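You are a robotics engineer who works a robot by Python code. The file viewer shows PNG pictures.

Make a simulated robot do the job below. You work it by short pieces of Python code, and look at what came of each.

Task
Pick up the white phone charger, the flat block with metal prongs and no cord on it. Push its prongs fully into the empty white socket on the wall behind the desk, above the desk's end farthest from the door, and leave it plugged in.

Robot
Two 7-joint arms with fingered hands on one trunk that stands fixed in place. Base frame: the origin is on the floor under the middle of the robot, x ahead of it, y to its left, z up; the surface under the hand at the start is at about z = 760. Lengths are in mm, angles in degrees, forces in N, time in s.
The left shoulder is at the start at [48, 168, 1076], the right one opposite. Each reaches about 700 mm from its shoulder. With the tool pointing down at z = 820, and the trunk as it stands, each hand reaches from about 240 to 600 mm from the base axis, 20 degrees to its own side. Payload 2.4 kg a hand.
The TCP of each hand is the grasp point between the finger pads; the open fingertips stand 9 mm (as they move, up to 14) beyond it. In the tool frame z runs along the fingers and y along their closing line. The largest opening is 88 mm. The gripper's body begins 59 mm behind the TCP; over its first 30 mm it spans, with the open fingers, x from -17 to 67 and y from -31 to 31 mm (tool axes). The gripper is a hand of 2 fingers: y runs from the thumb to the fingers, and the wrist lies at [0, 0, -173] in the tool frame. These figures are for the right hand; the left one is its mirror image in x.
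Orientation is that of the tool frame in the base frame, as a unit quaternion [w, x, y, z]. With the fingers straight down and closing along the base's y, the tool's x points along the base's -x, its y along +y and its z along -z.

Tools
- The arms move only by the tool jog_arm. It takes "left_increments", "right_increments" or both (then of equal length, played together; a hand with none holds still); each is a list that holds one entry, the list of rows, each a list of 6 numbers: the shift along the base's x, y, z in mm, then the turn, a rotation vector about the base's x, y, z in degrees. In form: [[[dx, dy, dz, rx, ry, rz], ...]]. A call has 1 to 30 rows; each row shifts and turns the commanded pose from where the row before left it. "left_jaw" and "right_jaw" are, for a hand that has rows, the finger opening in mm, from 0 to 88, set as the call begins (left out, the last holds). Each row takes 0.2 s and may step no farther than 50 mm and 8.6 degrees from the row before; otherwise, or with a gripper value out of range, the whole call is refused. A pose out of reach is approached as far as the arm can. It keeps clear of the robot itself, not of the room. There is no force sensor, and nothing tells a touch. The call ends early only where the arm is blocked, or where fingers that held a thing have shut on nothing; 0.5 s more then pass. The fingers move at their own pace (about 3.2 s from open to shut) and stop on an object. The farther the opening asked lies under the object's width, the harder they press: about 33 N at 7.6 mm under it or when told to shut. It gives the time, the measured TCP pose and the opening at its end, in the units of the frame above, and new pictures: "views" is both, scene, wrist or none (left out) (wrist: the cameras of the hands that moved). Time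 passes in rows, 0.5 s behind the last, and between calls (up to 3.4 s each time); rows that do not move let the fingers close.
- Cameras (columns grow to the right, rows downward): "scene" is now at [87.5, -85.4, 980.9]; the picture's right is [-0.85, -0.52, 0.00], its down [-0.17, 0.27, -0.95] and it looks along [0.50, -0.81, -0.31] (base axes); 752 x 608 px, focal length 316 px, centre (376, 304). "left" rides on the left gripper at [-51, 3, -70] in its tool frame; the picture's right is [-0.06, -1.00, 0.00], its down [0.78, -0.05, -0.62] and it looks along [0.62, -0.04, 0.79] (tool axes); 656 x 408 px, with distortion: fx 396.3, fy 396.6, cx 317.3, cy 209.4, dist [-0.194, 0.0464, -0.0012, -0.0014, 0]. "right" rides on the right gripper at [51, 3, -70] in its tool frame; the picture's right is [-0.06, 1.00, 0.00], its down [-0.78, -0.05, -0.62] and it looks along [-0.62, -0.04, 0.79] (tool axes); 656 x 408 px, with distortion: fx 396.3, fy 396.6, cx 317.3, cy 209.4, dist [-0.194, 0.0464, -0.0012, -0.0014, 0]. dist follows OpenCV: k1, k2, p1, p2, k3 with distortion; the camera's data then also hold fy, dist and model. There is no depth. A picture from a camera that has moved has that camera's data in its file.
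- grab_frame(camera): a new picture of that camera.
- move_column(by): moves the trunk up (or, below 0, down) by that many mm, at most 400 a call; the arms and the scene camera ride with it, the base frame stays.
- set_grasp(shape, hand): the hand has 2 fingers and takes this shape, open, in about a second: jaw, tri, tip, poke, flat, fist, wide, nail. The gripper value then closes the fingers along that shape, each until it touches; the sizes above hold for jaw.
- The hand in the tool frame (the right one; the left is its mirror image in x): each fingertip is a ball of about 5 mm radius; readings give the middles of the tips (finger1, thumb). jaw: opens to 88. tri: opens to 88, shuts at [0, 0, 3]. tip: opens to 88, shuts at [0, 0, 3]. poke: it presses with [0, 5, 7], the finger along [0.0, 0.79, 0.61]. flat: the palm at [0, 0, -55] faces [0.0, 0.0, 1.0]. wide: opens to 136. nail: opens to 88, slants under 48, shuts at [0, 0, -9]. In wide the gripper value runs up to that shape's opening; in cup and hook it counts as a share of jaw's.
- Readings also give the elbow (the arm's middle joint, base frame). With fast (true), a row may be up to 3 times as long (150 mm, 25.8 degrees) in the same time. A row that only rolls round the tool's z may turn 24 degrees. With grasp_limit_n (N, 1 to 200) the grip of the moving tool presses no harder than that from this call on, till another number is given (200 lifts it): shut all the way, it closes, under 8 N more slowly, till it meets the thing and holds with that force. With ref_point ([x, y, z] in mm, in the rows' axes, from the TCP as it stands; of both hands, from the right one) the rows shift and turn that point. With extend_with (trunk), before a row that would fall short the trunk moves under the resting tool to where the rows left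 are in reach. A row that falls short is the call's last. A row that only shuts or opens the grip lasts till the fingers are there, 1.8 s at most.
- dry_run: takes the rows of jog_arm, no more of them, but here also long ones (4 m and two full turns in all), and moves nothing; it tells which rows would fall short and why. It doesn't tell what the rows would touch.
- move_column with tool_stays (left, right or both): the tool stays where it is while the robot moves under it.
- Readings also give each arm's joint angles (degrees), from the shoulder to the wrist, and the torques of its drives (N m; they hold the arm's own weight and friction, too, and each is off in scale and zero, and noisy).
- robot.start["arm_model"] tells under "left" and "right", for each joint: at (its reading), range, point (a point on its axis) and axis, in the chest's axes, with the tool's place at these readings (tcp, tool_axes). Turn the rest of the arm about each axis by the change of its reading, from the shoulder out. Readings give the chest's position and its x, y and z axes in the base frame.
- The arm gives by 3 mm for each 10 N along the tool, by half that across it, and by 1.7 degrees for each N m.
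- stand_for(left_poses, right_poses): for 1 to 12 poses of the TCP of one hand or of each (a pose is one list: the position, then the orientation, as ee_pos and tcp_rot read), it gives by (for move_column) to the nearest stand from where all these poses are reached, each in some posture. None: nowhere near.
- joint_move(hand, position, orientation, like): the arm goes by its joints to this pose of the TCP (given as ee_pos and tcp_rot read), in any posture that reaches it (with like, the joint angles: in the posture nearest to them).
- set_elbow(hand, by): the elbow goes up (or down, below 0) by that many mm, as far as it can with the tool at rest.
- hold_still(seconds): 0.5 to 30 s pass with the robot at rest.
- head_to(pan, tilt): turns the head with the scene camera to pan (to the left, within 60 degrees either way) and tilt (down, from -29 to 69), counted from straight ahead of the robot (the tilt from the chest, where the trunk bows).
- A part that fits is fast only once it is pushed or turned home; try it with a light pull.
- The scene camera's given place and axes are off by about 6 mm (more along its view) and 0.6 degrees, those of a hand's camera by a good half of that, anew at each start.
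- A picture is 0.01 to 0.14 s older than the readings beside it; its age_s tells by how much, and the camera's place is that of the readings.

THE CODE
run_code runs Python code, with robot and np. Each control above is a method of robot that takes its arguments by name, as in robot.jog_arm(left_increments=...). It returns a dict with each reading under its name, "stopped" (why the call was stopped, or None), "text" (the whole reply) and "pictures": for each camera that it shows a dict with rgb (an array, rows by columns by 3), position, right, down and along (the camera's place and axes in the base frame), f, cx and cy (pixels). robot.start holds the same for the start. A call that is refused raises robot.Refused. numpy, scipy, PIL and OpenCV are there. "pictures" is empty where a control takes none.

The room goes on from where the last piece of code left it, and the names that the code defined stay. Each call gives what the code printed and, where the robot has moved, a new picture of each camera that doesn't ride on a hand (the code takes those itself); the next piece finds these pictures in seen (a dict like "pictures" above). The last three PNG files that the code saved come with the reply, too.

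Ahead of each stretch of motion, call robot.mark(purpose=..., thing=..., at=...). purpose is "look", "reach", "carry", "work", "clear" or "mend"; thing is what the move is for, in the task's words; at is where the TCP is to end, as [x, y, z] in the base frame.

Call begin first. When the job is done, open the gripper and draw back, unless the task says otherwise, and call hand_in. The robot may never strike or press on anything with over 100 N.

Request:
begin()

```text
The code runs in /workdir/runs/start0.
time: 0.0
left_ee_pos: [357.9, -6.7, 1197.6]
left_tcp_rot: [-0.001, 0.001, 1.0, 0.001]
left_opening: 87.8
left_shape: jaw
left_fingertips: [[0.2, 48.5, 2.9], [0.0, -50.7, 3.0]]
left_joint angles: [136.2, 10.8, -82.9, 69.0, -55.7, 115.1, -21.4]
left_joint torques: [6.47, 0.89, 2.34, -1.32, 0.02, -0.05, 0.01]
left_elbow: [253.9, 191.9, 1253.0]
right_ee_pos: [284.2, -342.4, 1257.1]
right_tcp_rot: [-0.001, 0.0, 1.0, 0.0]
right_opening: 88.1
right_shape: jaw
right_fingertips: [[0.6, 49.3, 4.2], [0.1, -48.6, 3.0]]
right_joint angles: [8.6, 146.6, 10.8, 69.1, -36.2, 115.3, 86.8]
right_joint torques: [3.31, 6.01, 2.34, -2.53, 0.04, -0.02, -0.01]
right_elbow: [68.1, -313.8, 1305.8]
trunk travel left (down, up): [-306.0, 544.0]
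chest position: [32.1, -0.8, 1077.0]
chest axes: [[0.9935, 0.0001, -0.1135], [0.0, 1.0, 0.0012], [0.1135, -0.0012, 0.9935]]
head pan, tilt: [-58.4, 18.1]
at 0 s; pictures: scene
```

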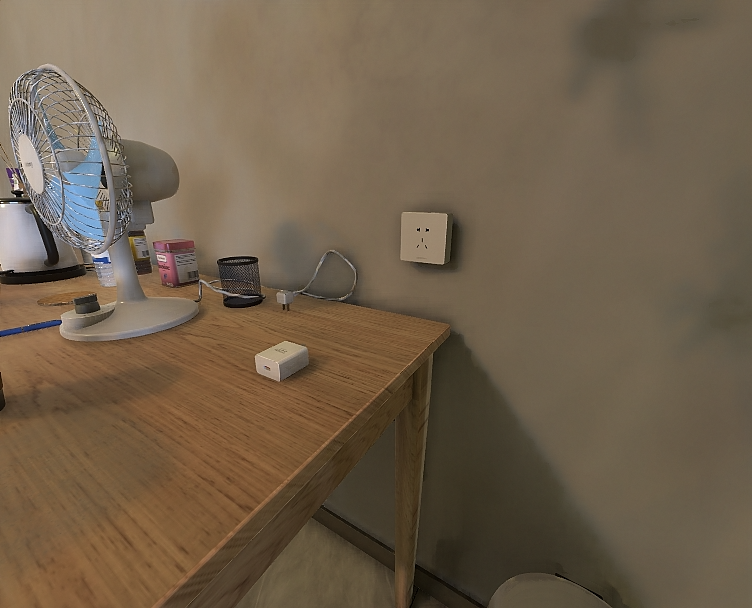

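```python
from PIL import Image
import cv2, json
s=robot.start
for k,v in s.items():
    if k not in('pictures','text'): print(k,v)
p=s['pictures']['scene']
print({k:v for k,v in p.items() if k!='rgb'})
def crop(p,box,sc,name):
    im=Image.fromarray(p['rgb'] if isinstance(p,dict) else p).crop(box)
    im=im.resize((im.width*sc,im.height*sc),Image.BICUBIC); im.save(name)
crop(p,(240,325,330,395),10,'a.png')
crop(p,(385,195,475,280),10,'b.png')
l=robot.grab_frame(camera='left'); r=robot.grab_frame(camera='right')
print(l.keys())
L=l['pictures']['left']; R=r['pictures']['right']
print({k:v for k,v in R.items() if k!='rgb'})
Image.fromarray(np.vstack([L['rgb'],R['rgb']])).save('c.png')
```

```text
stopped None
time 0.0
left_ee_pos [357.9, -6.7, 1197.6]
left_tcp_rot [-0.001, 0.001, 1.0, 0.001]
left_opening 87.8
left_shape jaw
left_fingertips [[0.2, 48.5, 2.9], [0.0, -50.7, 3.0]]
left_joint angles [136.2, 10.8, -82.9, 69.0, -55.7, 115.1, -21.4]
left_joint torques [6.47, 0.89, 2.34, -1.32, 0.02, -0.05, 0.01]
left_elbow [253.9, 191.9, 1253.0]
right_ee_pos [284.2, -342.4, 1257.1]
right_tcp_rot [-0.001, 0.0, 1.0, 0.0]
right_opening 88.1
right_shape jaw
right_fingertips [[0.6, 49.3, 4.2], [0.1, -48.6, 3.0]]
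right_joint angles [8.6, 146.6, 10.8, 69.1, -36.2, 115.3, 86.8]
right_joint torques [3.31, 6.01, 2.34, -2.53, 0.04, -0.02, -0.01]
right_elbow [68.1, -313.8, 1305.8]
trunk travel left (down, up) [-306.0, 544.0]
chest position [32.1, -0.8, 1077.0]
chest axes [[0.9935, 0.0001, -0.1135], [0.0, 1.0, 0.0012], [0.1135, -0.0012, 0.9935]]
head pan, tilt [-58.4, 18.1]
arm_model {'left': {'at': [136.22, 10.79, -82.91, 69.0, -55.71, 115.12, -21.39], 'range': [[-66.0, 170.0], [-23.0, 147.0], [-147.0, 147.0], [2.0, 144.0], [-164.0, 164.0], [-115.0, 115.0], [-172.0, 172.0]], 'point': [[16.8, 105.0, 0.0], [16.8, 169.1, -0.1], [71.8, 184.3, 57.6], [201.1, 193.1, 198.3], [240.4, 140.3, 251.1], [287.7, -2.7, 329.4], [294.1, -2.8, 274.7]], 'axis': [[-0.0001, -1.0, 0.0012], [-0.7241, 0.0009, 0.6897], [-0.6776, -0.188, -0.711], [0.7345, -0.122, -0.6676], [-0.279, 0.8424, -0.4609], [0.9249, 0.3649, 0.107], [-0.1155, 0.0014, 0.9933]], 'slides': [False, False, False, False, False, False, False], 'tcp': [307.7, -3.0, 157.4], 'tool_axes': [[-0.9933, -0.0001, -0.1155], [0.0001, 1.0, -0.0014], [0.1155, -0.0014, -0.9933]]}, 'right': {'at': [8.6, 146.6, 10.79, 69.11, -36.19, 115.25, 86.83], 'range': [[-66.0, 170.0], [-23.0, 147.0], [-147.0, 147.0], [2.0, 144.0], [-164.0, 164.0], [-115.0, 115.0], [-172.0, 172.0]], 'point': [[16.8, -102.5, 0.2], [16.8, -166.6, 0.3], [6.5, -211.2, 67.3], [8.6, -310.9, 230.5], [63.6, -330.5, 291.5], [207.3, -338.9, 381.4], [213.8, -339.0, 326.7]], 'axis': [[-0.0001, -1.0, 0.0012], [-0.9883, 0.0, -0.1525], [-0.1274, -0.5496, 0.8257], [-0.2674, 0.8207, 0.505], [0.8469, -0.0498, 0.5294], [0.0555, 0.9984, 0.0051], [0.117, -0.0015, -0.9931]], 'slides': [False, False, False, False, False, False, False], 'tcp': [227.6, -339.2, 209.5], 'tool_axes': [[-0.9931, 0.0004, -0.1171], [0.0006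, 1.0, -0.0014], [0.117, -0.0015, -0.9931]]}}
{'position': array([ 87.5, -85.4, 980.9]), 'right': array([-0.852 , -0.5235,  0.0019]), 'down': array([-0.1653,  0.2656, -0.9498]), 'along': array([ 0.4967, -0.8096, -0.3128]), 'f': 316.4, 'cx': 376.0, 'cy': 304.0, 'age_s': 0.028}
dict_keys(['stopped', 'text', 'taken', 'pictures'])
{'position': array([ 233.3, -339. , 1328. ]), 'right': array([ 6.240e-02,  9.981e-01, -6.000e-04]), 'down': array([ 0.784 , -0.0487,  0.6189]), 'along': array([ 0.6176, -0.0391, -0.7855]), 'f': 396.3, 'cx': 317.3, 'cy': 209.4, 'fy': 396.6, 'dist': array([-0.194 ,  0.0464, -0.0012, -0.0014,  0.    ]), 'model': 'radial', 'age_s': 0.039}
at 0 s; pictures: a.png, b.png, c.png
```

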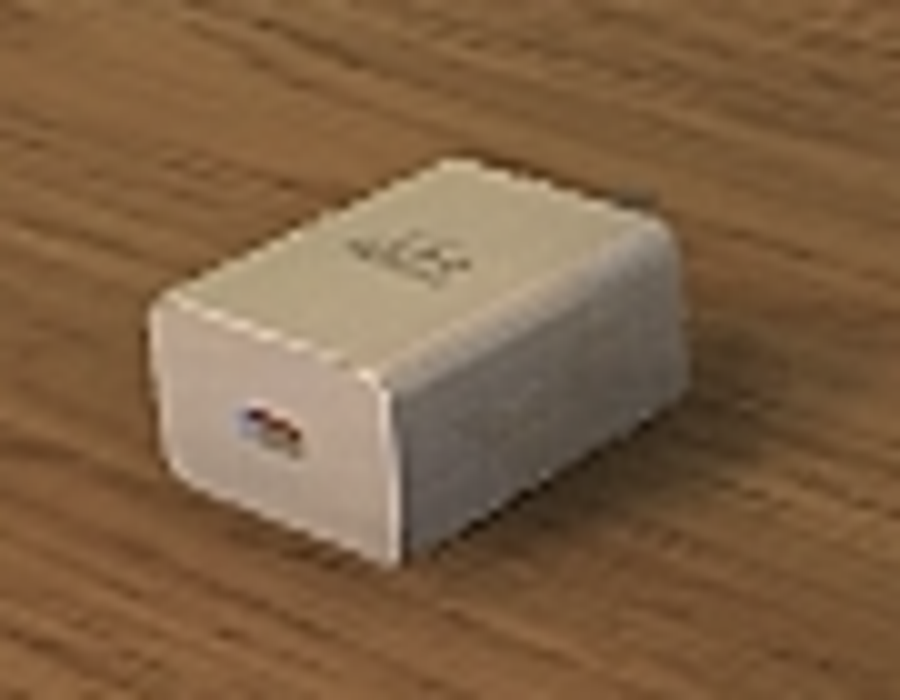

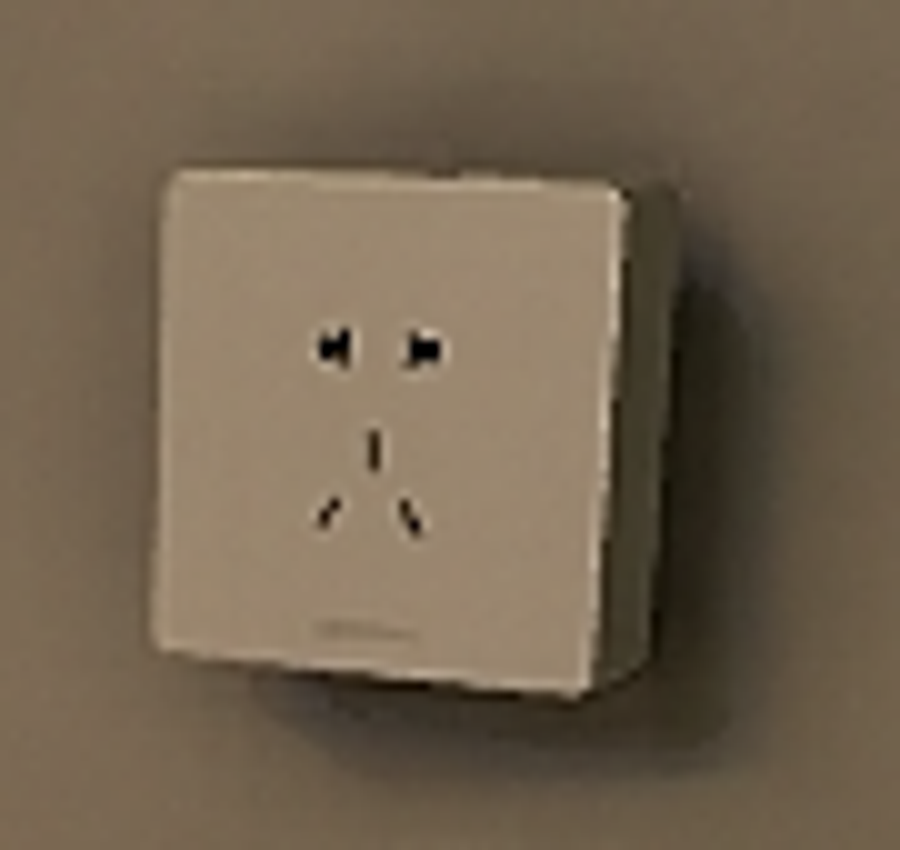

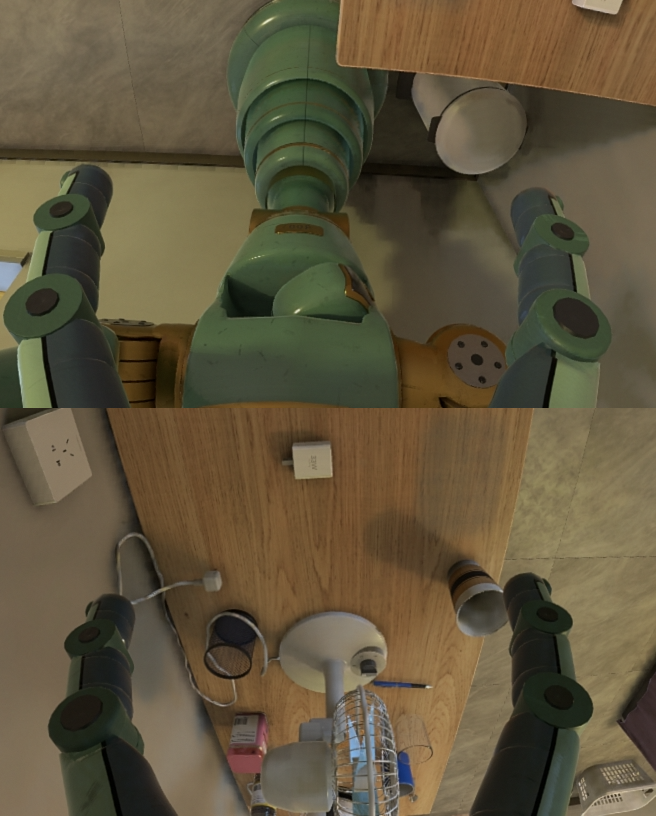

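```python
S0=p; R0=R; L0=L
def ray(c,uv):
    u,v=uv
    if 'dist' in c and c['dist'] is not None:
        K=np.array([[c['f'],0,c['cx']],[0,c['fy'],c['cy']],[0,0,1.]])
        x,y=cv2.undistortPointsIter(np.array([[[u,v]]],float),K,np.array(c['dist'],float),None,None,(3,100,1e-10))[0,0]
    else:
        x,y=(u-c['cx'])/c['f'],(v-c['cy'])/c['f']
    d=x*np.array(c['right'])+y*np.array(c['down'])+np.array(c['along'])
    return np.array(c['position'],float),d/np.linalg.norm(d)
def proj(c,P):
    P=np.atleast_2d(np.array(P,float))-c['position']
    M=np.array([c['right'],c['down'],c['along']]); q=P@M.T
    x=q[:,0]/q[:,2]; y=q[:,1]/q[:,2]
    if 'dist' in c and c['dist'] is not None:
        k1,k2,p1,p2,k3=c['dist']; r2=x*x+y*y; g=1+k1*r2+k2*r2**2+k3*r2**3
        x,y=x*g+2*p1*x*y+p2*(r2+2*x*x), y*g+p1*(r2+2*y*y)+2*p2*x*y
    return np.c_[c['f']*x+c['cx'],c.get('fy',c['f'])*y+c['cy']]
def onz(c,uv,z):
    o,d=ray(c,uv); return o+d*(z-o[2])/d[2]
def tri(*obs):
    A=np.zeros((3,3));b=np.zeros(3);rs=[]
    for c,uv in obs:
        o,d=ray(c,uv);M=np.eye(3)-np.outer(d,d);A+=M;b+=M@o;rs.append((o,M))
    P=np.linalg.solve(A,b); return P,[float(np.linalg.norm(M@(P-o)).round(2)) for o,M in rs]
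def avg(cam,n=8):
    fs=[robot.grab_frame(camera=cam)['pictures'][cam] for i in range(n)]
    c=dict(fs[-1]); c['rgb']=np.mean([f['rgb'].astype(float) for f in fs],0).round().astype(np.uint8)
    print('diff',np.abs(fs[0]['rgb'].astype(float)-fs[-1]['rgb']).mean())
    return c
np.set_printoptions(precision=2,suppress=True)
R0=avg('right',3)
crop(R0,(270,22,350,82),12,'a.png')
crop(R0,(0,0,110,110),8,'b.png')
crop(S0,(0,100,500,450),2,'c.png')
```

```text
diff 11.430911744779213
at 0 s; pictures: a.png, b.png, c.png
```

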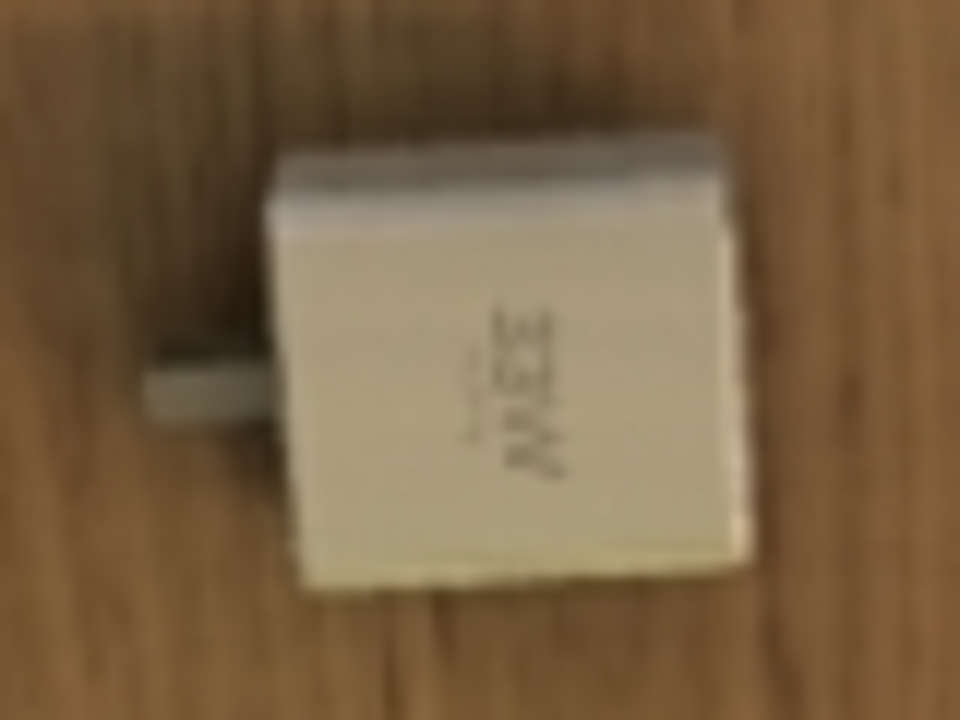

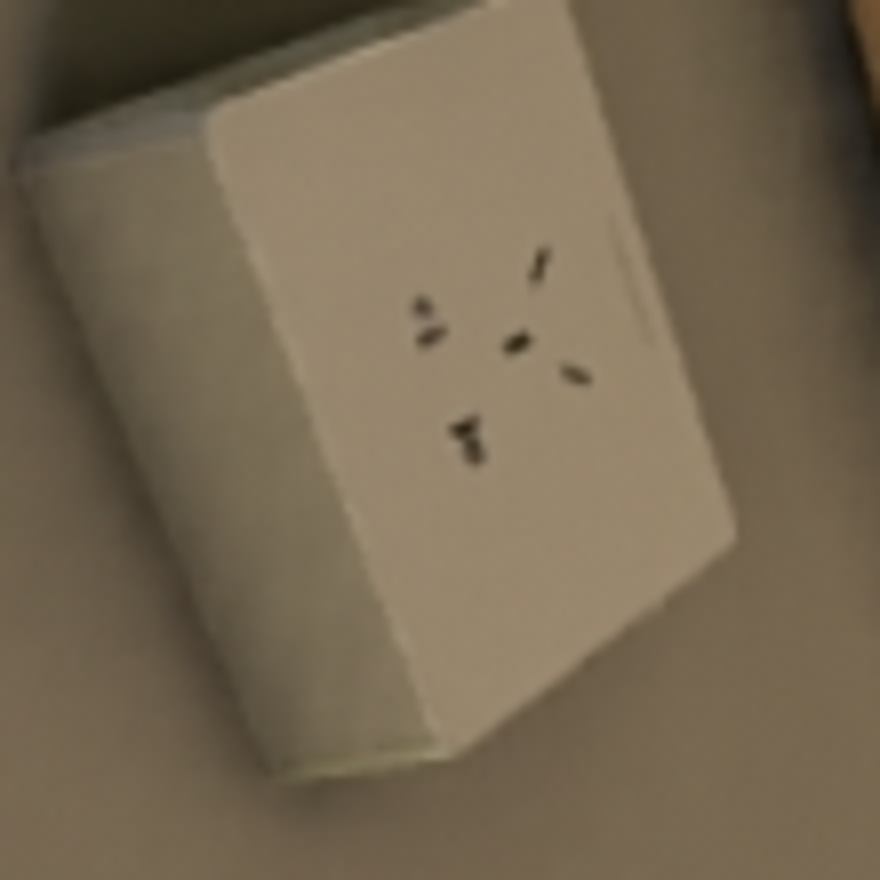

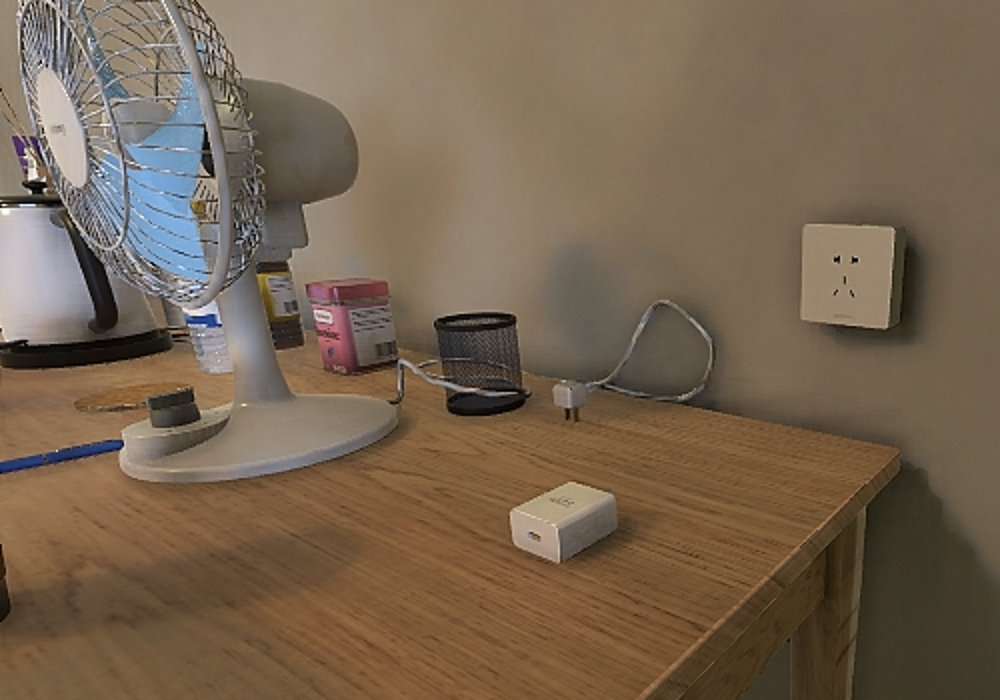

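```python
def cp(box,sc,x,y): return (box[0]+x/sc-0.5,box[1]+y/sc-0.5)
sA=lambda x,y:cp((240,325),10,x,y); sB=lambda x,y:cp((385,195),10,x,y)
rA=lambda x,y:cp((270,22),12,x,y); rB=lambda x,y:cp((0,0),8,x,y)
print('text',tri((S0,sA(412,257)),(R0,rA(520,392))))
print('top corner back, -x',tri((S0,sA(392,380)),(R0,rA(722,190))))
print('top corner back, +x',tri((S0,sA(152,296)),(R0,rA(752,568))))
print('top corner front, -x',tri((S0,sA(672,222)),(R0,rA(268,205))))
print('top corner front, +x',tri((S0,sA(448,155)),(R0,rA(305,592))))
print('earth',tri((S0,sB(375,450)),(R0,rB(517,343))))
print('slot +x',tri((S0,sB(345,347)),(R0,rB(464,428))))
print('slot -x',tri((S0,sB(412,350)),(R0,rB(431,336))))
print('plate top +x',tri((S0,sB(168,168)),(R0,rB(447,762))))
print('plate top -x',tri((S0,sB(625,186)),(R0,rB(203,112))))
print('plate bot +x',tri((S0,sB(152,648)),(R0,rB(740,538))))
for z in (750,760,770):
  print(z,[onz(S0,uv,z) for uv in [sA(398,570),sA(170,470),sA(692,385),(450,324),(160,600),(260,286)]])
  print(z,[onz(R0,uv,z) for uv in [rA(280,158),rA(718,130),(108,2),(160,165),(532,2),(505,160)]])
  print(z,[onz(L0,uv,z) for uv in [(336,64),(655,103),(340,2)]])
S0=avg('scene',10);R0=avg('right',10);L0=avg('left',10)
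crop(S0,(240,325,330,395),10,'a.png')
crop(S0,(385,195,475,280),10,'b.png')
crop(R0,(0,0,656,408),2,'c.png')
```

```text
text (array([ 394.93, -351.19,  786.81]), [5.7, 5.7])
top corner back, -x (array([ 373.25, -327.42,  785.53]), [5.32, 5.32])
top corner back, +x (array([ 417.04, -325.97,  785.94]), [5.25, 5.25])
top corner front, -x (array([ 372.11, -377.67,  787.03]), [6.07, 6.07])
top corner front, +x (array([ 417.04, -377.92,  786.07]), [5.51, 5.51])
earth (array([ 313.79, -619.22,  914.05]), [4.26, 4.26])
slot +x (array([ 320.38, -619.43,  931.73]), [4.43, 4.43])
slot -x (array([ 307.63, -619.38,  931.86]), [4.34, 4.34])
plate top +x (array([ 356.29, -618.94,  961.53]), [4.53, 4.53])
plate top -x (array([ 271.27, -619.11,  960.58]), [3.82, 3.82])
plate bot +x (array([ 356.7 , -619.57,  874.13]), [5.13, 5.13])
750 [array([ 390.53, -332.59,  750.  ]), array([ 437.88, -333.78,  750.  ]), array([ 392.23, -390.9 ,  750.  ]), array([ 265.44, -652.89,  750.  ]), array([ 264.84, -124.52,  750.  ]), array([ 815.87, -648.52,  750.  ])]
750 [array([ 371.07, -382.57,  750.  ]), array([ 371.03, -330.73,  750.  ]), array([ 294.31, -641.73,  750.  ]), array([ 571.65, -637.59,  750.  ]), array([329.91, -36.33, 750.  ]), array([597.6 , -28.94, 750.  ])]
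750 [array([247.39, -35.17, 750.  ]), array([ 250.2, -545.8,  750. ]), array([326.79, -33.5 , 750.  ])]
760 [array([ 377.41, -321.88,  760.  ]), array([ 422.7 , -323.02,  760.  ]), array([ 379.04, -377.67,  760.  ]), array([ 257.74, -628.32,  760.  ]), array([ 257.16, -122.82,  760.  ]), array([ 784.32, -624.14,  760.  ])]
760 [array([ 368.69, -381.81,  760.  ]), array([ 368.65, -330.87,  760.  ]), array([ 293.25, -636.49,  760.  ]), array([ 565.8 , -632.43,  760.  ]), array([328.23, -41.56, 760.  ]), array([591.3, -34.3, 760. ])]
760 [array([250.54, -34.53, 760.  ]), array([ 253.3 , -535.28,  760.  ]), array([328.4 , -32.89, 760.  ])]
770 [array([ 364.28, -311.18,  770.  ]), array([ 407.53, -312.27,  770.  ]), array([ 365.84, -364.44,  770.  ]), array([ 250.03, -603.74,  770.  ]), array([ 249.48, -121.13,  770.  ]), array([ 752.78, -599.75,  770.  ])]
770 [array([ 366.31, -381.06,  770.  ]), array([ 366.27, -331.02,  770.  ]), array([ 292.2 , -631.26,  770.  ]), array([ 559.95, -627.26,  770.  ]), array([326.56, -46.8 , 770.  ]), array([585.  , -39.66, 770.  ])]
770 [array([253.69, -33.89, 770.  ]), array([ 256.39, -524.76,  770.  ]), array([330.02, -32.28, 770.  ])]
diff 0.8336147466405375
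diff 4.022106149370317
diff 15.597777678144428
at 0 s; pictures: a.png, b.png, c.png
```

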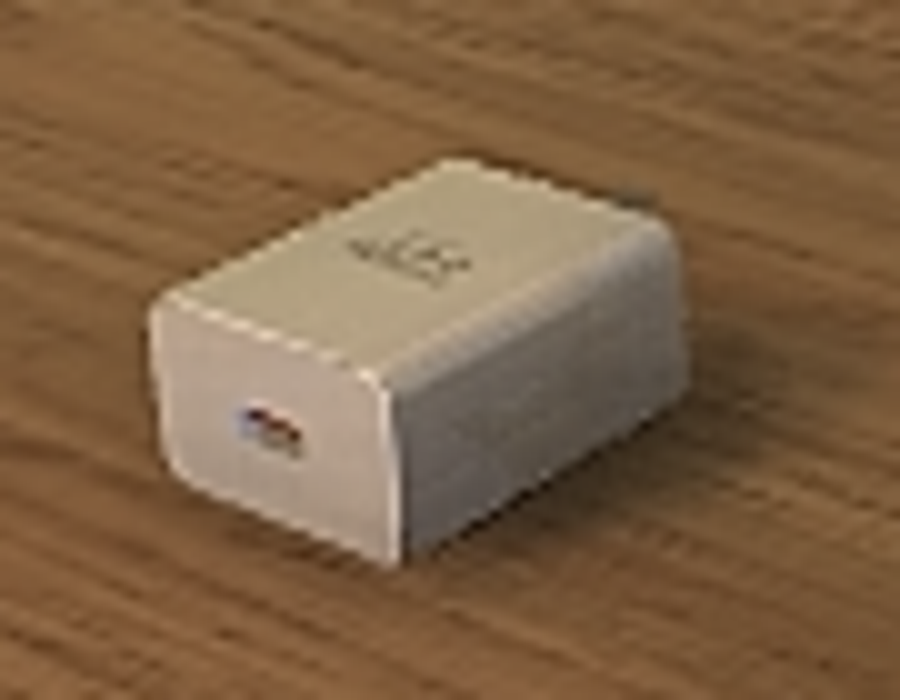

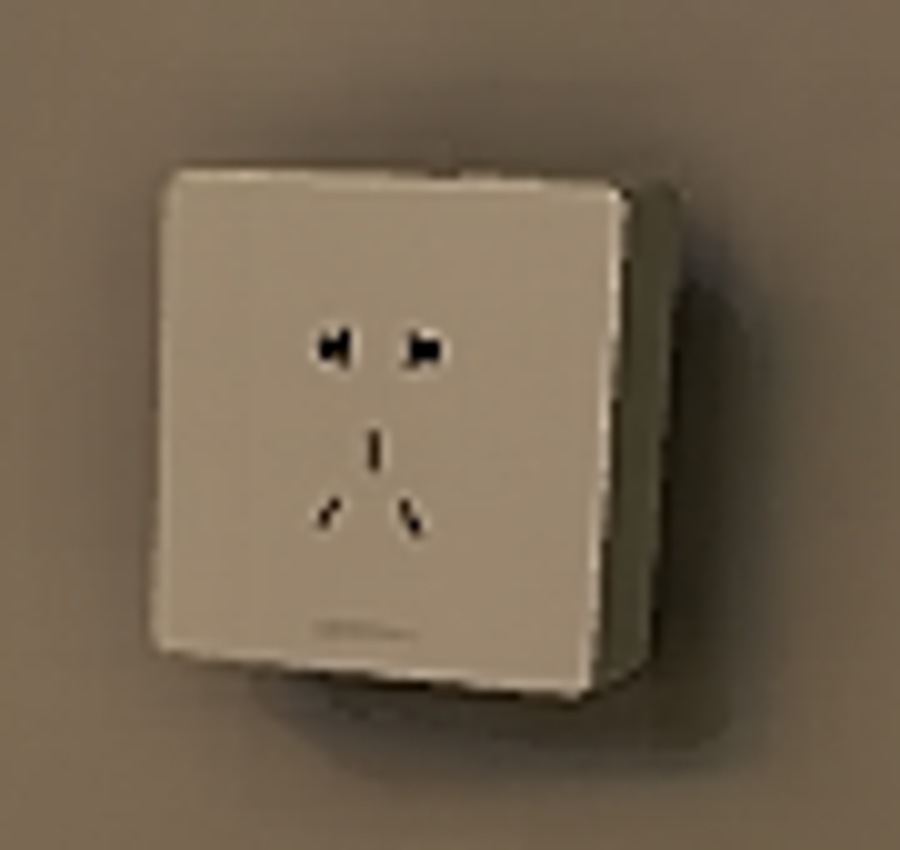

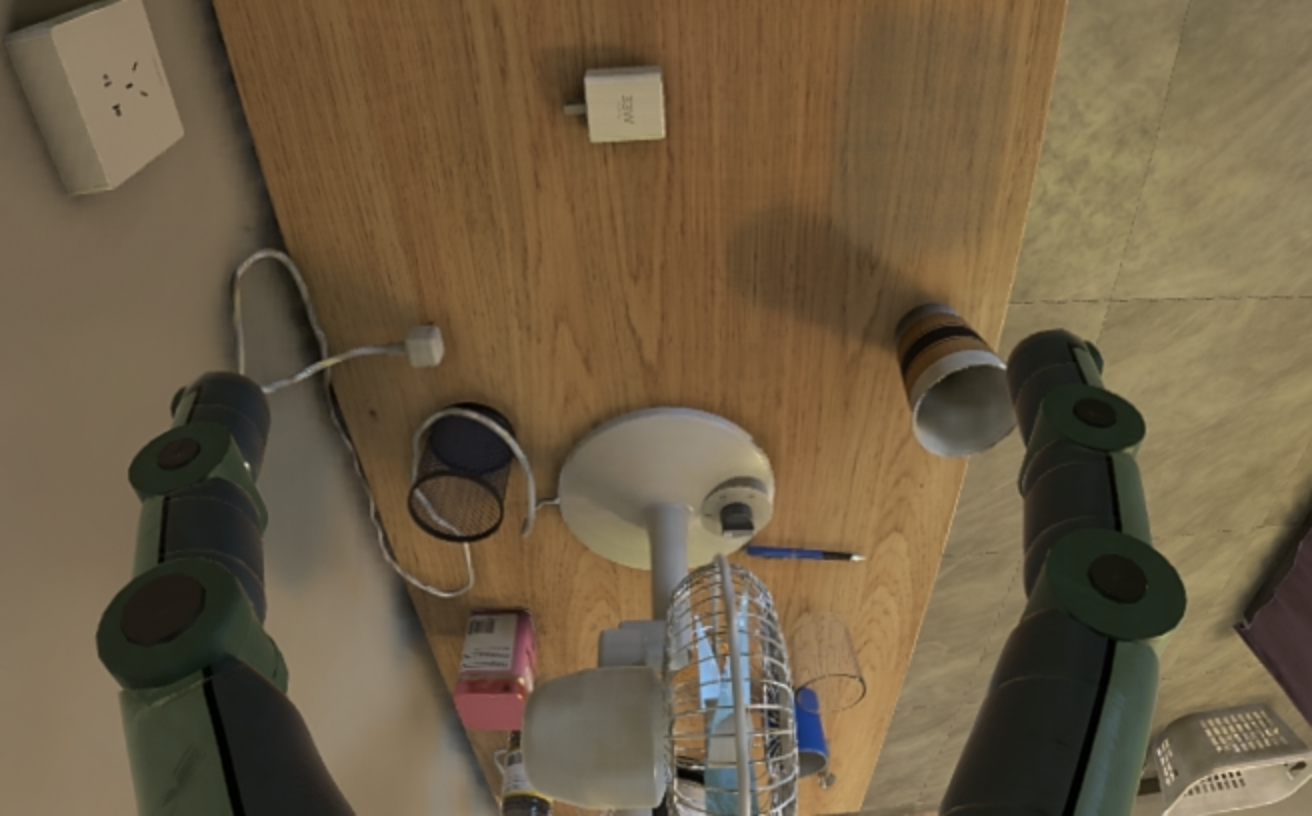

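```python
from scipy.spatial.transform import Rotation as Rot, Slerp
from scipy.optimize import least_squares
def q2R(q): return Rot.from_quat([q[1],q[2],q[3],q[0]])
def R2q(R): x,y,z,w=R.as_quat(); return [float(w),float(x),float(y),float(z)]
def Rg(th):
    t=np.radians(th); z=np.array([0,-np.sin(t),-np.cos(t)]); x=np.array([0,-np.cos(t),np.sin(t)])
    return Rot.from_matrix(np.c_[x,np.cross(z,x),z])
def Ri(th): return Rot.from_euler('y',-90,degrees=True)*Rg(th)
def rows_from(poses):
    out=[]
    for (p0,R0_),(p1,R1_) in zip(poses[:-1],poses[1:]):
        out.append([float(a) for a in np.r_[np.array(p1)-p0,(R1_*R0_.inv()).as_rotvec(degrees=True)]])
    return out
def line(p0,Ra,p1,Rb,n=None,ease=True,v=30,w=6):
    p0=np.array(p0,float);p1=np.array(p1,float); rv=(Rb*Ra.inv()).as_rotvec()
    if n is None: n=int(max(2,np.ceil(np.linalg.norm(p1-p0)/v),np.ceil(np.degrees(np.linalg.norm(rv))/w)))
    t=np.linspace(0,1,n+1)
    if ease: t=0.4*t+0.6*(3*t*t-2*t**3)
    return [(p0+(p1-p0)*a,Rot.from_rotvec(rv*a)*Ra) for a in t]
P0=np.array(s['right_ee_pos']);Q0=q2R(s['right_tcp_rot'])
for th in (45,55,60):
    G=np.array([394,-358,773.]); I=np.array([314,-599,932.])
    poses=[(P0,Q0),(G+[0,30,70],Rg(th)),(G,Rg(th)),(G+[0,0,50],Rg(th)),(I+[-25,50,0],Ri(th)),(I,Ri(th))]
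    d=robot.dry_run(right_increments=[rows_from(poses)])
    print(th,d)
    print(robot.stand_for(right_poses=[list(map(float,p_))+R2q(r_) for p_,r_ in poses[1:]])['text'])
```

```text
45 {'stopped': None, 'text': 'right hand would fall short: row 2, 4, 5 (row 2: joint 1, 2 at its end (1 is at the shoulder); short by 11.0 mm and 0.0 degrees; another posture of the arm reaches the last pose; with extend_with the robot looks for a place from which the rows are in reach)\nright fingertips at the last pose, as now bent (base frame): [[316.0, -600.0, 884.0], [315.0, -600.0, 982.0]]', 'right hand would fall short': 'row 2, 4, 5 (row 2: joint 1, 2 at its end (1 is at the shoulder); short by 11.0 mm and 0.0 degrees; another posture of the arm reaches the last pose; with extend_with the robot looks for a place from which the rows are in reach)', 'right fingertips at the last pose, as now bent (base frame)': [[316.0, -600.0, 884.0], [315.0, -600.0, 982.0]], 'pictures': {}}
by: 0.0
55 {'stopped': None, 'text': 'right hand would fall short: row 2, 4, 5 (row 2: joint 1, 2 at its end (1 is at the shoulder); short by 57.0 mm and 0.0 degrees; another posture of the arm reaches the last pose; with extend_with the robot looks for a place from which the rows are in reach)\nright fingertips at the last pose, as now bent (base frame): [[315.0, -601.0, 884.0], [315.0, -600.0, 982.0]]', 'right hand would fall short': 'row 2, 4, 5 (row 2: joint 1, 2 at its end (1 is at the shoulder); short by 57.0 mm and 0.0 degrees; another posture of the arm reaches the last pose; with extend_with the robot looks for a place from which the rows are in reach)', 'right fingertips at the last pose, as now bent (base frame)': [[315.0, -601.0, 884.0], [315.0, -600.0, 982.0]], 'pictures': {}}
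by: 0.0
60 {'stopped': None, 'text': 'right hand would fall short: row 1, 2, 3, 4, 5 (row 1: joint 1, 2 at its end (1 is at the shoulder); short by 5.0 mm and 1.0 degrees; another posture of the arm reaches the last pose; with extend_with the robot looks for a place from which the rows are in reach)\nright fingertips at the last pose, as now bent (base frame): [[315.0, -601.0, 884.0], [314.0, -600.0, 982.0]]', 'right hand would fall short': 'row 1, 2, 3, 4, 5 (row 1: joint 1, 2 at its end (1 is at the shoulder); short by 5.0 mm and 1.0 degrees; another posture of the arm reaches the last pose; with extend_with the robot looks for a place from which the rows are in reach)', 'right fingertips at the last pose, as now bent (base frame)': [[315.0, -601.0, 884.0], [314.0, -600.0, 982.0]], 'pictures': {}}
by: 0.0
at 0 s; pictures: scene
```

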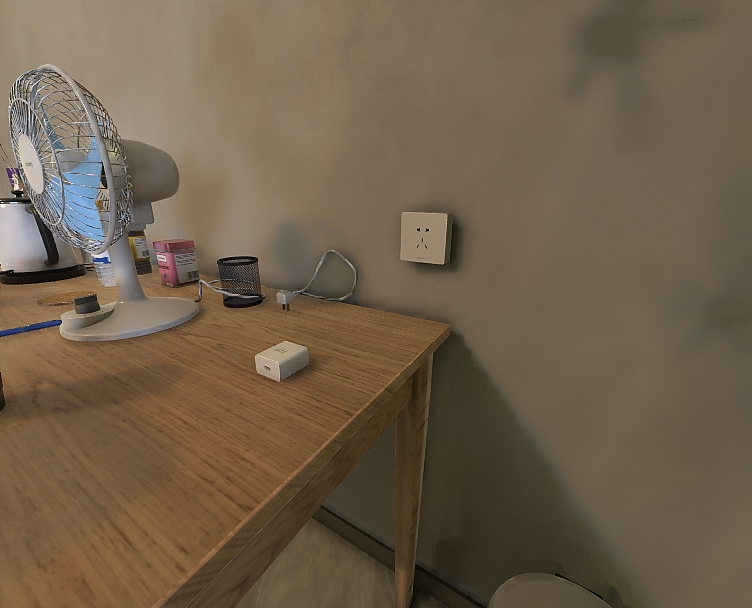

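```python
am=s['arm_model']['right']
AT=np.array(am['at']);RNG=np.array(am['range']);PT=np.array(am['point']);AX=np.array(am['axis']);AX/=np.linalg.norm(AX,axis=1)[:,None]
TA=np.array(am['tool_axes']).T
CP=np.array(s['chest position']);CA=np.array(s['chest axes']).T
def fk(q,CP=CP,CA=CA,full=False):
    Rm=np.eye(3);t=np.zeros(3);pts=[];axs=[]
    for i in range(7):
        pts.append(CP+CA@(Rm@PT[i]+t));axs.append(CA@Rm@AX[i])
        Ri_=Rot.from_rotvec(AX[i]*np.radians(q[i]-AT[i])).as_matrix()
        t=t+Rm@(PT[i]-Ri_@PT[i]);Rm=Rm@Ri_
    P=CP+CA@(Rm@np.array(am['tcp'])+t);Rr=Rot.from_matrix(CA@Rm@TA)
    return (P,Rr,np.array(pts),np.array(axs)) if full else (P,Rr)
print(fk(AT,full=True))
def ik(P,Rr,q0,w=0.02):
    def f(q):
        p_,r_=fk(q);return np.r_[p_-P,(r_*Rr.inv()).as_rotvec(degrees=True)*4,w*(q-q0)]
    r=least_squares(f,np.clip(q0,RNG[:,0]+1,RNG[:,1]-1),bounds=(RNG[:,0],RNG[:,1]),max_nfev=60)
    return r.x,np.linalg.norm(r.fun[:6])
rng=np.random.default_rng(0)
for th in (57,):
  for nm,P,Rr in (('grasp',G,Rg(th)),('ins',I,Ri(th))):
    sol=[]
    for k in range(50):
        q,e=ik(P,Rr,rng.uniform(RNG[:,0],RNG[:,1]))
        if e<0.5: sol.append(q)
    print(nm)
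    for q in sorted(sol,key=lambda q:(np.sign(q[5]),q[1])): print(q.round(0),fk(q,full=True)[2][3].round(0),np.min(np.minimum(q-RNG[:,0],RNG[:,1]-q)).round(0))
```

```text
(array([ 282.  , -340.23, 1258.9 ]), Rotation.from_matrix(array([[-1.,  0.,  0.],
                            [ 0.,  1., -0.],
                            [-0., -0., -1.]])), array([[  48.81, -103.3 , 1075.17],
       [  48.82, -167.4 , 1075.19],
       [  46.2 , -212.08, 1142.87],
       [  66.81, -311.98, 1304.65],
       [ 128.37, -331.64, 1358.99],
       [ 281.34, -340.14, 1431.99],
       [ 281.59, -340.17, 1376.9 ]]), array([[ 0.  , -1.  ,  0.  ],
       [-1.  ,  0.  , -0.04],
       [-0.03, -0.55,  0.83],
       [-0.21,  0.82,  0.53],
       [ 0.9 , -0.05,  0.43],
       [ 0.06,  1.  , -0.  ],
       [ 0.  , -0.  , -1.  ]]))
grasp
[  97.  -23.  141.   90.  143.  -25. -128.] [ 305.  -78. 1059.] 0.0
[ 33. -23.  39.  90. -82. -65. 152.] [183. -78. 856.] 0.0
[ 100.  -19.  147.   90.  130.  -28. -119.] [ 310.  -93. 1071.] 0.0
[ 101.  -19.  147.   90.  131.  -28. -120.] [ 310.  -93. 1071.] 0.0
[ 101.  -19.  147.   90.  131.  -28. -120.] [ 310.  -93. 1071.] 0.0
[ 100.  -19.  147.   90.  131.  -28. -120.] [ 310.  -93. 1071.] 0.0
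[ 100.  -19.  147.   90.  131.  -28. -120.] [ 310.  -93. 1071.] 0.0
[ 22.   3.   6.  90. -55. -94. 163.] [ 148. -186.  823.] 9.0
[  22.   16.   -8.   90.  -41. -104.  172.] [ 147. -238.  832.] 0.0
[  22.   16.   -8.   90.  -41. -104.  172.] [ 147. -238.  832.] 0.0
[  22.   16.   -8.   90.  -41. -104.  172.] [ 147. -238.  832.] 0.0
[  22.   16.   -8.   90.  -41. -104.  172.] [ 147. -238.  832.] 0.0
[  22.   16.   -8.   90.  -41. -104.  172.] [ 147. -238.  832.] 0.0
[  22.   16.   -8.   90.  -41. -104.  172.] [ 147. -238.  832.] 0.0
[  33.   38.  -39.   90.   -8. -115. -163.] [ 168. -321.  885.] 0.0
[  43.   45.  -57.   90.    8. -115. -150.] [ 186. -343.  919.] 0.0
[  44.   45.  -58.   90.    8. -115. -150.] [ 186. -343.  920.] 0.0
[ 33. -23.  39.  90.  98.  65. -28.] [183. -78. 856.] 0.0
[ 97. -23. 141.  90. -37.  25.  52.] [ 305.  -78. 1059.] 0.0
[101. -19. 147.  90. -50.  28.  60.] [ 310.  -93. 1071.] 0.0
[ 27. -14.  25.  90. 108.  77. -25.] [ 165. -115.  835.] 9.0
[ 24.  -5.  15.  90. 116.  86. -22.] [ 155. -150.  825.] 18.0
[ 25.  26. -20.  90. 153. 111.   2.] [ 152. -279.  850.] 4.0
[ 29.  34. -31.  90. 164. 114.  11.] [ 161. -306.  870.] 0.0
[ 29.  34. -31.  90. 164. 114.  11.] [ 161. -306.  870.] 0.0
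[ 29.  34. -31.  90. 164. 114.  11.] [ 161. -306.  870.] 0.0
[  95.   40. -136.   90. -124.   93.   65.] [ 266. -328. 1050.] 11.0
[  92.   43. -131.   90. -127.   96.   63.] [ 260. -335. 1041.] 16.0
[  82.   47. -115.   90. -136.  102.   57.] [ 242. -349. 1014.] 13.0
[  51.   48.  -68.   90. -164.  114.   36.] [ 196. -350.  939.] 0.0
[  79.   48. -110.   90. -139.  104.   55.] [ 237. -351. 1006.] 11.0
ins
[ 55.   3.  89. 104.  28. -46. 107.] [ 250. -207.  897.] 26.0
[ 59.   3.  92. 104.  29. -48. 102.] [ 262. -207.  911.] 26.0
[ 63.   3.  95. 104.  29. -51.  96.] [ 272. -208.  926.] 26.0
[ 49.   3.  84. 104.  27. -43. 115.] [ 233. -209.  879.] 26.0
[ 46.   3.  82. 104.  26. -42. 119.] [ 224. -210.  872.] 26.0
[ 24.  10.  65. 104.  13. -33. 156.] [ 141. -238.  830.] 16.0
[ 93.  12. 119. 104.  24. -66.  61.] [ 307. -248. 1046.] 28.0
[ 95.  14. 121. 104.  23. -67.  58.] [ 306. -254. 1057.] 26.0
[ 17.  14.  59. 104.   6. -32. 172.] [ 112. -254.  825.] 0.0
[141.  51. 144. 104.  -3. -78.  -0.] [ 176. -388. 1170.] 3.0
[-33.  55.  36. 104. -29. -50. -88.] [ -24. -398.  952.] 33.0
[-36.  57.  36. 104. -29. -51. -84.] [ -24. -404.  963.] 30.0
[167.  68. 139. 104. -13. -75. -23.] [  97. -425. 1149.] 3.0
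[170.  69. 138. 104. -14. -74. -25.] [  91. -427. 1145.] 0.0
[-66.  72.  47. 104. -27. -61. -63.] [  -7. -431. 1038.] 0.0
[-66.  72.  47. 104. -27. -61. -63.] [  -7. -431. 1038.] 0.0
[ 61. 102. -94. 104. -23. -67. -47.] [  25. -438. 1090.] 40.0
[ 43. 102. -79. 104. -21. -69. -43.] [  35. -438. 1102.] 40.0
[  70.  102. -101.  104.  -23.  -67.  -49.] [  20. -438. 1083.] 40.0
[ 41. 102. -78. 104. -21. -69. -43.] [  36. -438. 1103.] 40.0
[  80.  102. -109.  104.  -24.  -66.  -51.] [  15. -437. 1076.] 38.0
[ 29. 103. -69. 104. -20. -70. -40.] [  45. -437. 1111.] 40.0
[  97.  104. -122.  104.  -25.  -64.  -56.] [   5. -435. 1060.] 25.0
[ 14. 105. -57. 104. -18. -71. -36.] [  57. -435. 1122.] 40.0
[  99.  105. -124.  104.  -25.  -63.  -57.] [   3. -435. 1058.] 23.0
[ 102.  105. -125.  104.  -26.  -63.  -58.] [   2. -434. 1055.] 22.0
[ 110.  107. -130.  104.  -26.  -62.  -61.] [  -4. -432. 1044.] 17.0
[ 118.  109. -135.  104.  -27.  -60.  -64.] [  -9. -429. 1032.] 12.0
[ -8. 110. -43. 104. -15. -74. -27.] [  86. -428. 1143.] 37.0
[ 153.  130. -143.  104.  -28.  -46.  -96.] [ -21. -385.  928.] 4.0
[  38.    5.   76.  104. -157.   38.  -50.] [ 197. -217.  853.] 7.0
[  27.    9.   67.  104. -164.   34.  -30.] [ 153. -233.  833.] 0.0
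[ 107.   21.  129.  104. -162.   72. -136.] [ 292. -286. 1104.] 2.0
[ -3.  28.  46. 104. 164.  34.  40.] [  31. -312.  846.] 0.0
[ -3.  28.  46. 104. 164.  34.  40.] [  31. -312.  846.] 0.0
[ -3.  28.  46. 104. 164.  34.  40.] [  31. -312.  846.] 0.0
[-14.  38.  40. 104. 156.  39.  64.] [  -3. -349.  880.] 8.0
[-15.  39.  40. 104. 155.  39.  64.] [  -3. -350.  880.] 9.0
[-20.  43.  38. 104. 153.  42.  73.] [ -13. -365.  899.] 11.0
[  86.  103. -113.  104.  156.   65.  127.] [  11. -437. 1071.] 8.0
[ 18. 104. -60. 104. 161.  71. 143.] [  54. -435. 1120.] 3.0
[ 11. 105. -55. 104. 162.  72. 146.] [  61. -434. 1126.] 2.0
at 0 s; pictures: none, as the robot has not moved
```

```python
def Ri2(th): return Rot.from_euler('y',90,degrees=True)*Rg(th)
def marg(q): return np.min(np.minimum(q-RNG[:,0],RNG[:,1]-q))
def ik2(P,Rr,q0):
    def f(q):
        p_,r_=fk(q);m=np.minimum(q-RNG[:,0],RNG[:,1]-q)
        return np.r_[p_-P,(r_*Rr.inv()).as_rotvec(degrees=True)*4,0.03*(q-q0),0.03*np.maximum(0,25-m)]
    r=least_squares(f,np.clip(q0,RNG[:,0]+.1,RNG[:,1]-.1),bounds=(RNG[:,0],RNG[:,1]),max_nfev=40)
    return r.x,np.linalg.norm(r.fun[:6])
th=55
cands={'A':[22,3,6,90,-55,-94,163],'B':[88,45,-124,90,-130,98,61],'C':[88,45,-124,90,50,-98,-119],'D':[24,-5,15,90,116,86,-22]}
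for nm,q0 in cands.items():
    qg,e=ik2(G,Rg(th),np.array(q0,float))
    qp,e=ik2(G+[0,30,120],Rg(th),qg)
    print(nm,qg.round(0),'pre',qp.round(0),e)
    print('  joint path',[tuple(fk(AT+(qp-AT)*a)[0].round(0).astype(int).tolist()) for a in np.linspace(0,1,9)])
    for rn,Rf,sx in (('-90',Ri,-1),('+90',Ri2,1)):
        q=qg;ms=[];es=[]
        for P,Rr in line(G+[0,0,40],Rg(th),I+[25*sx,45,0],Rf(th),n=12,ease=False)+[(I,Rf(th))]:
            q,e=ik2(P,Rr,q);ms.append(marg(q));es.append(e)
        print('   ',rn,q.round(0),fk(q,full=True)[2][3].round(0),'min margin',round(min(ms)),'end',round(ms[-1]),'err',round(max(es),1))
```

```text
A [ 23.   1.   9.  91. -56. -92. 160.] pre [  33.   -4.    7.  107.  -66. -106.  139.] 0.01322826274827987
  joint path [(282, -340, 1259), (356, -391, 1209), (423, -424, 1178), (470, -450, 1163), (490, -475, 1145), (485, -493, 1107), (463, -486, 1042), (431, -434, 961), (394, -328, 893)]
    -90 [ 26.  10.  67. 104.  19. -35. 150.] [ 145. -238.  831.] min margin 14 end 22 err 0.0
    +90 [ 46.  26.  30.  55. -91. -86.  79.] [ 219. -299.  910.] min margin 15 end 29 err 0.0
B [  89.   46. -124.   91. -130.   97.   60.] pre [ 108.   49. -124.  106. -119.  111.   57.] 0.01094628902806222
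  joint path [(282, -340, 1259), (231, -436, 1197), (198, -487, 1105), (194, -494, 1008), (215, -471, 928), (253, -431, 876), (299, -390, 854), (348, -355, 861), (394, -328, 893)]
    -90 [ -44.  136.  -29.  103. -164.   75.  172.] [ 207. -366. 1174.] min margin 0 end 0 err 55.5
    +90 [  97.   58. -133.   55. -139.  109.  -54.] [ 208. -387. 1058.] min margin 0 end 6 err 0.0
C [  89.   46. -124.   91.   50.  -97. -120.] pre [ 108.   49. -124.  107.   61. -111. -123.] 0.010948611274137482
  joint path [(282, -340, 1259), (322, -395, 1228), (367, -451, 1204), (413, -504, 1156), (462, -522, 1070), (499, -482, 966), (499, -404, 884), (455, -344, 854), (394, -328, 893)]
    -90 [  99.  106. -123.  104.  -27.  -61.  -56.] [  -1. -434. 1058.] min margin 14 end 24 err 0.0
    +90 [  98.   59. -147.   81.   54. -115. -172.] [ 201. -392. 1057.] min margin 0 end 0 err 179.9
D [ 24.  -4.  15.  91. 119.  88. -23.] pre [ 33.  -8.  10. 107. 111. 102. -42.] 0.012359113950333627
  joint path [(282, -340, 1259), (277, -330, 1217), (263, -322, 1206), (243, -337, 1208), (228, -380, 1194), (232, -431, 1143), (264, -455, 1058), (323, -424, 962), (394, -328, 893)]
    -90 [-11.  34.  43. 104. 161.  35.  53.] [   5. -336.  866.] min margin 0 end 3 err 0.1
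    +90 [  47.   26.   30.   55.   89.   86. -101.] [ 220. -299.  910.] min margin 16 end 29 err 0.0
at 0 s; pictures: none, as the robot has not moved
```

```python
th=55
PRE=np.array([393,-332,873.])
qp,e=ik2(PRE,Rg(th),np.array([30,0,3,104,118,104,-35.]));print(qp,e,fk(qp,full=True)[2][3])
robot.mark(purpose='reach',thing='white phone charger',at=[393,-357,773])
r=robot.joint_move(hand='right',position=PRE.tolist(),orientation=R2q(Rg(th)),like=qp.tolist())
print(r['text'])
LOG=[]
def snap(r,n=10):
    c=avg('right',n);c['P']=np.array(r['right_ee_pos']);c['R']=q2R(r['right_tcp_rot']);c['r']=r;LOG.append(c);return c
R0['P']=P0;R0['R']=Q0
R1=snap(r)
crop(R1,(0,0,656,408),2,'a.png')
```

```text
[ 30.14  -2.94   7.24 105.18 116.52 104.17 -37.13] 0.0038044410922543686 [ 182.79 -156.98  838.93]
time: 5.5
left_ee_pos: [358.3, -4.3, 1198.0]
left_tcp_rot: [-0.001, 0.001, 1.0, 0.001]
left_opening: 87.8
left_shape: jaw
left_fingertips: [[0.2, 48.5, 2.9], [0.0, -50.7, 3.0]]
left_joint angles: [136.2, 10.8, -82.9, 69.2, -55.6, 115.1, -21.2]
left_joint torques: [6.8, 1.02, 2.43, -1.3, 0.01, -0.02, 0.02]
left_elbow: [253.9, 191.9, 1253.0]
right_ee_pos: [392.6, -332.0, 872.4]
right_tcp_rot: [-0.328, -0.627, 0.627, -0.326]
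right_opening: 88.1
right_shape: jaw
right_fingertips: [[0.6, 49.3, 4.2], [0.4, -49.3, 2.1]]
right_joint angles: [33.8, -18.0, 20.8, 105.7, -76.0, -88.8, 137.0]
right_joint torques: [8.13, -1.87, -2.21, 3.39, -0.14, 0.08, -0.05]
right_elbow: [187.3, -91.5, 858.2]
trunk travel left (down, up): [-306.0, 544.0]
chest position: [31.5, 0.1, 1077.5]
chest axes: [[0.9935, 0.0, -0.1139], [0.0, 1.0, 0.0001], [0.1139, -0.0001, 0.9935]]
head pan, tilt: [-58.4, 18.1]
diff 8.019797146500876
at 5 s; pictures: scene, a.png
```

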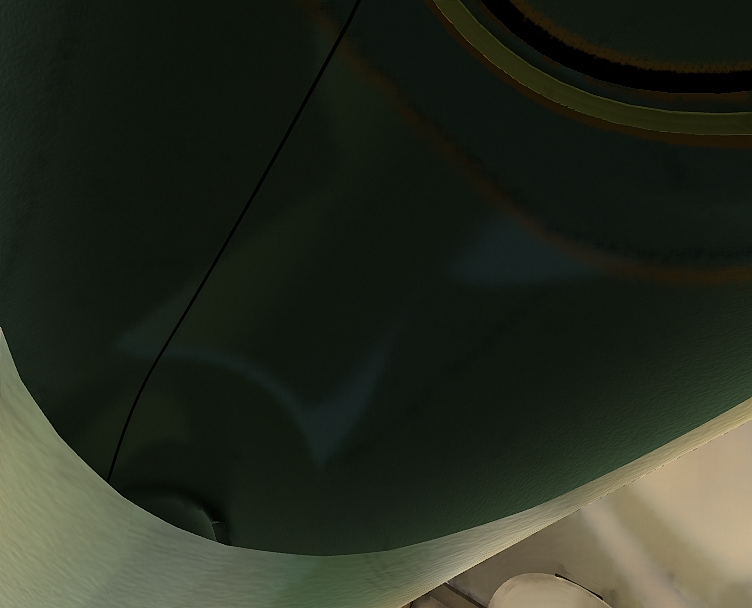

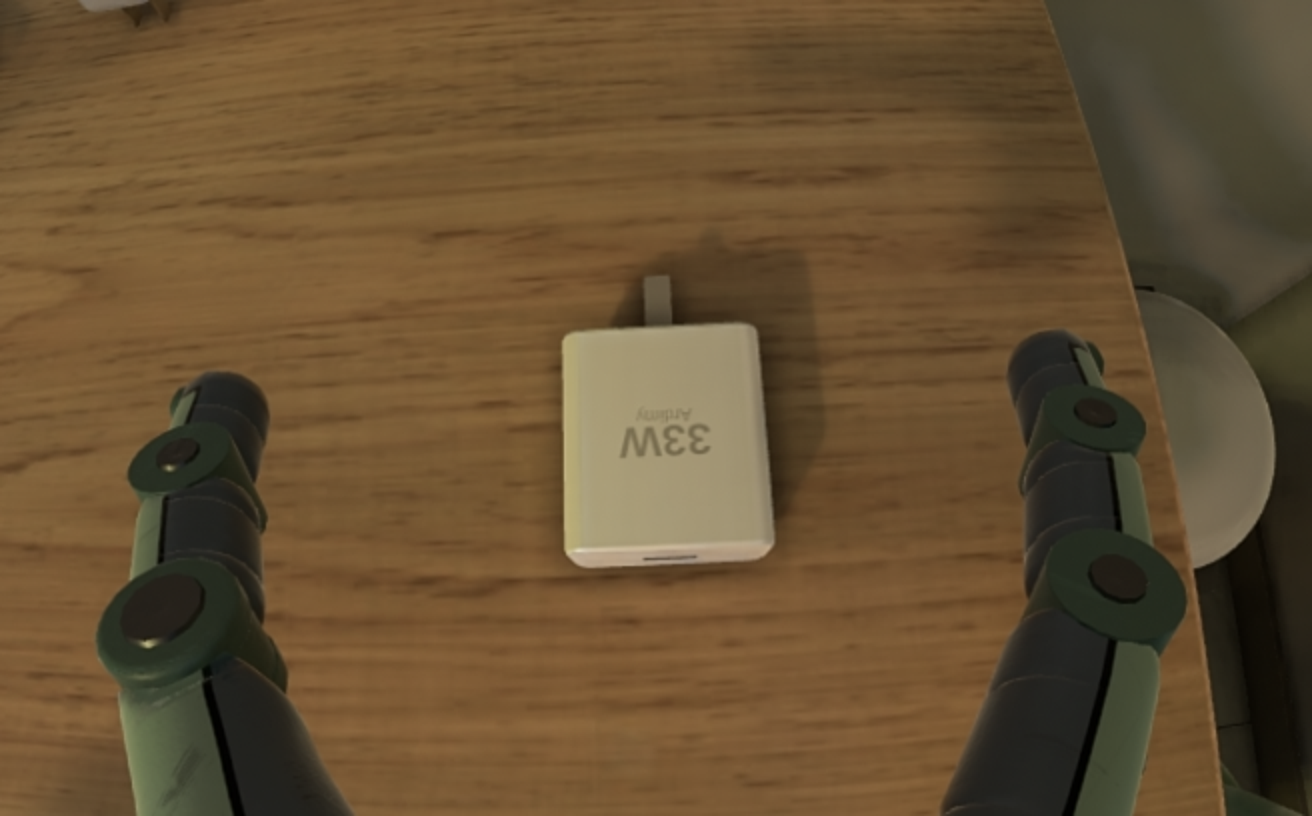

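```python
crop(R1,(265,125,405,295),6,'a.png')
f2=lambda x,y:cp((0,0),2,x,y)
for z in (783,787,790):
    print(z,[onz(R1,f2(*uv),z) for uv in [(577,331),(748,322),(581,548),(762,539),(665,440)]])
print(tri((R1,f2(665,440)),(R0,rA(527,392))))
print({k:R1[k] for k in('position','right','down','along')})
G=np.array([392,-357,773.])
for Rf,sx in((Ri2,1),(Ri,-1)):
    poses=[(PRE,Rg(th)),(G,Rg(th)),(G+[0,0,50],Rg(th)),(I+[75*sx,80,0],Rf(th)),(I+[0,20,0],Rf(th)),(I,Rf(th))]
    print(robot.dry_run(right_increments=[rows_from(poses)])['text'])
```

```text
783 [array([ 410.2 , -378.93,  783.  ]), array([ 369.94, -378.9 ,  783.  ]), array([ 410.19, -327.91,  783.  ]), array([ 370.88, -327.99,  783.  ]), array([ 390.82, -351.3 ,  783.  ])]
787 [array([ 409.74, -377.18,  787.  ]), array([ 370.43, -377.15,  787.  ]), array([ 409.73, -327.36,  787.  ]), array([ 371.34, -327.42,  787.  ]), array([ 390.82, -350.2 ,  787.  ])]
790 [array([ 409.39, -375.86,  790.  ]), array([ 370.79, -375.84,  790.  ]), array([ 409.38, -326.94,  790.  ]), array([ 371.69, -327.  ,  790.  ]), array([ 390.81, -349.37,  790.  ])]
(array([ 391.77, -353.42,  779.61]), [1.48, 1.48])
{'position': array([ 390.6, -304. ,  954.1]), 'right': array([-1.  ,  0.04, -0.05]), 'down': array([ 0.05,  0.96, -0.29]), 'along': array([ 0.04, -0.29, -0.96])}
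every row is in reach
right fingertips at the last pose, as now bent (base frame): [[312.0, -602.0, 981.0], [312.0, -601.0, 882.0]]
every row is in reach
right fingertips at the last pose, as now bent (base frame): [[316.0, -602.0, 883.0], [316.0, -601.0, 982.0]]
at 5 s; pictures: scene, a.png
```

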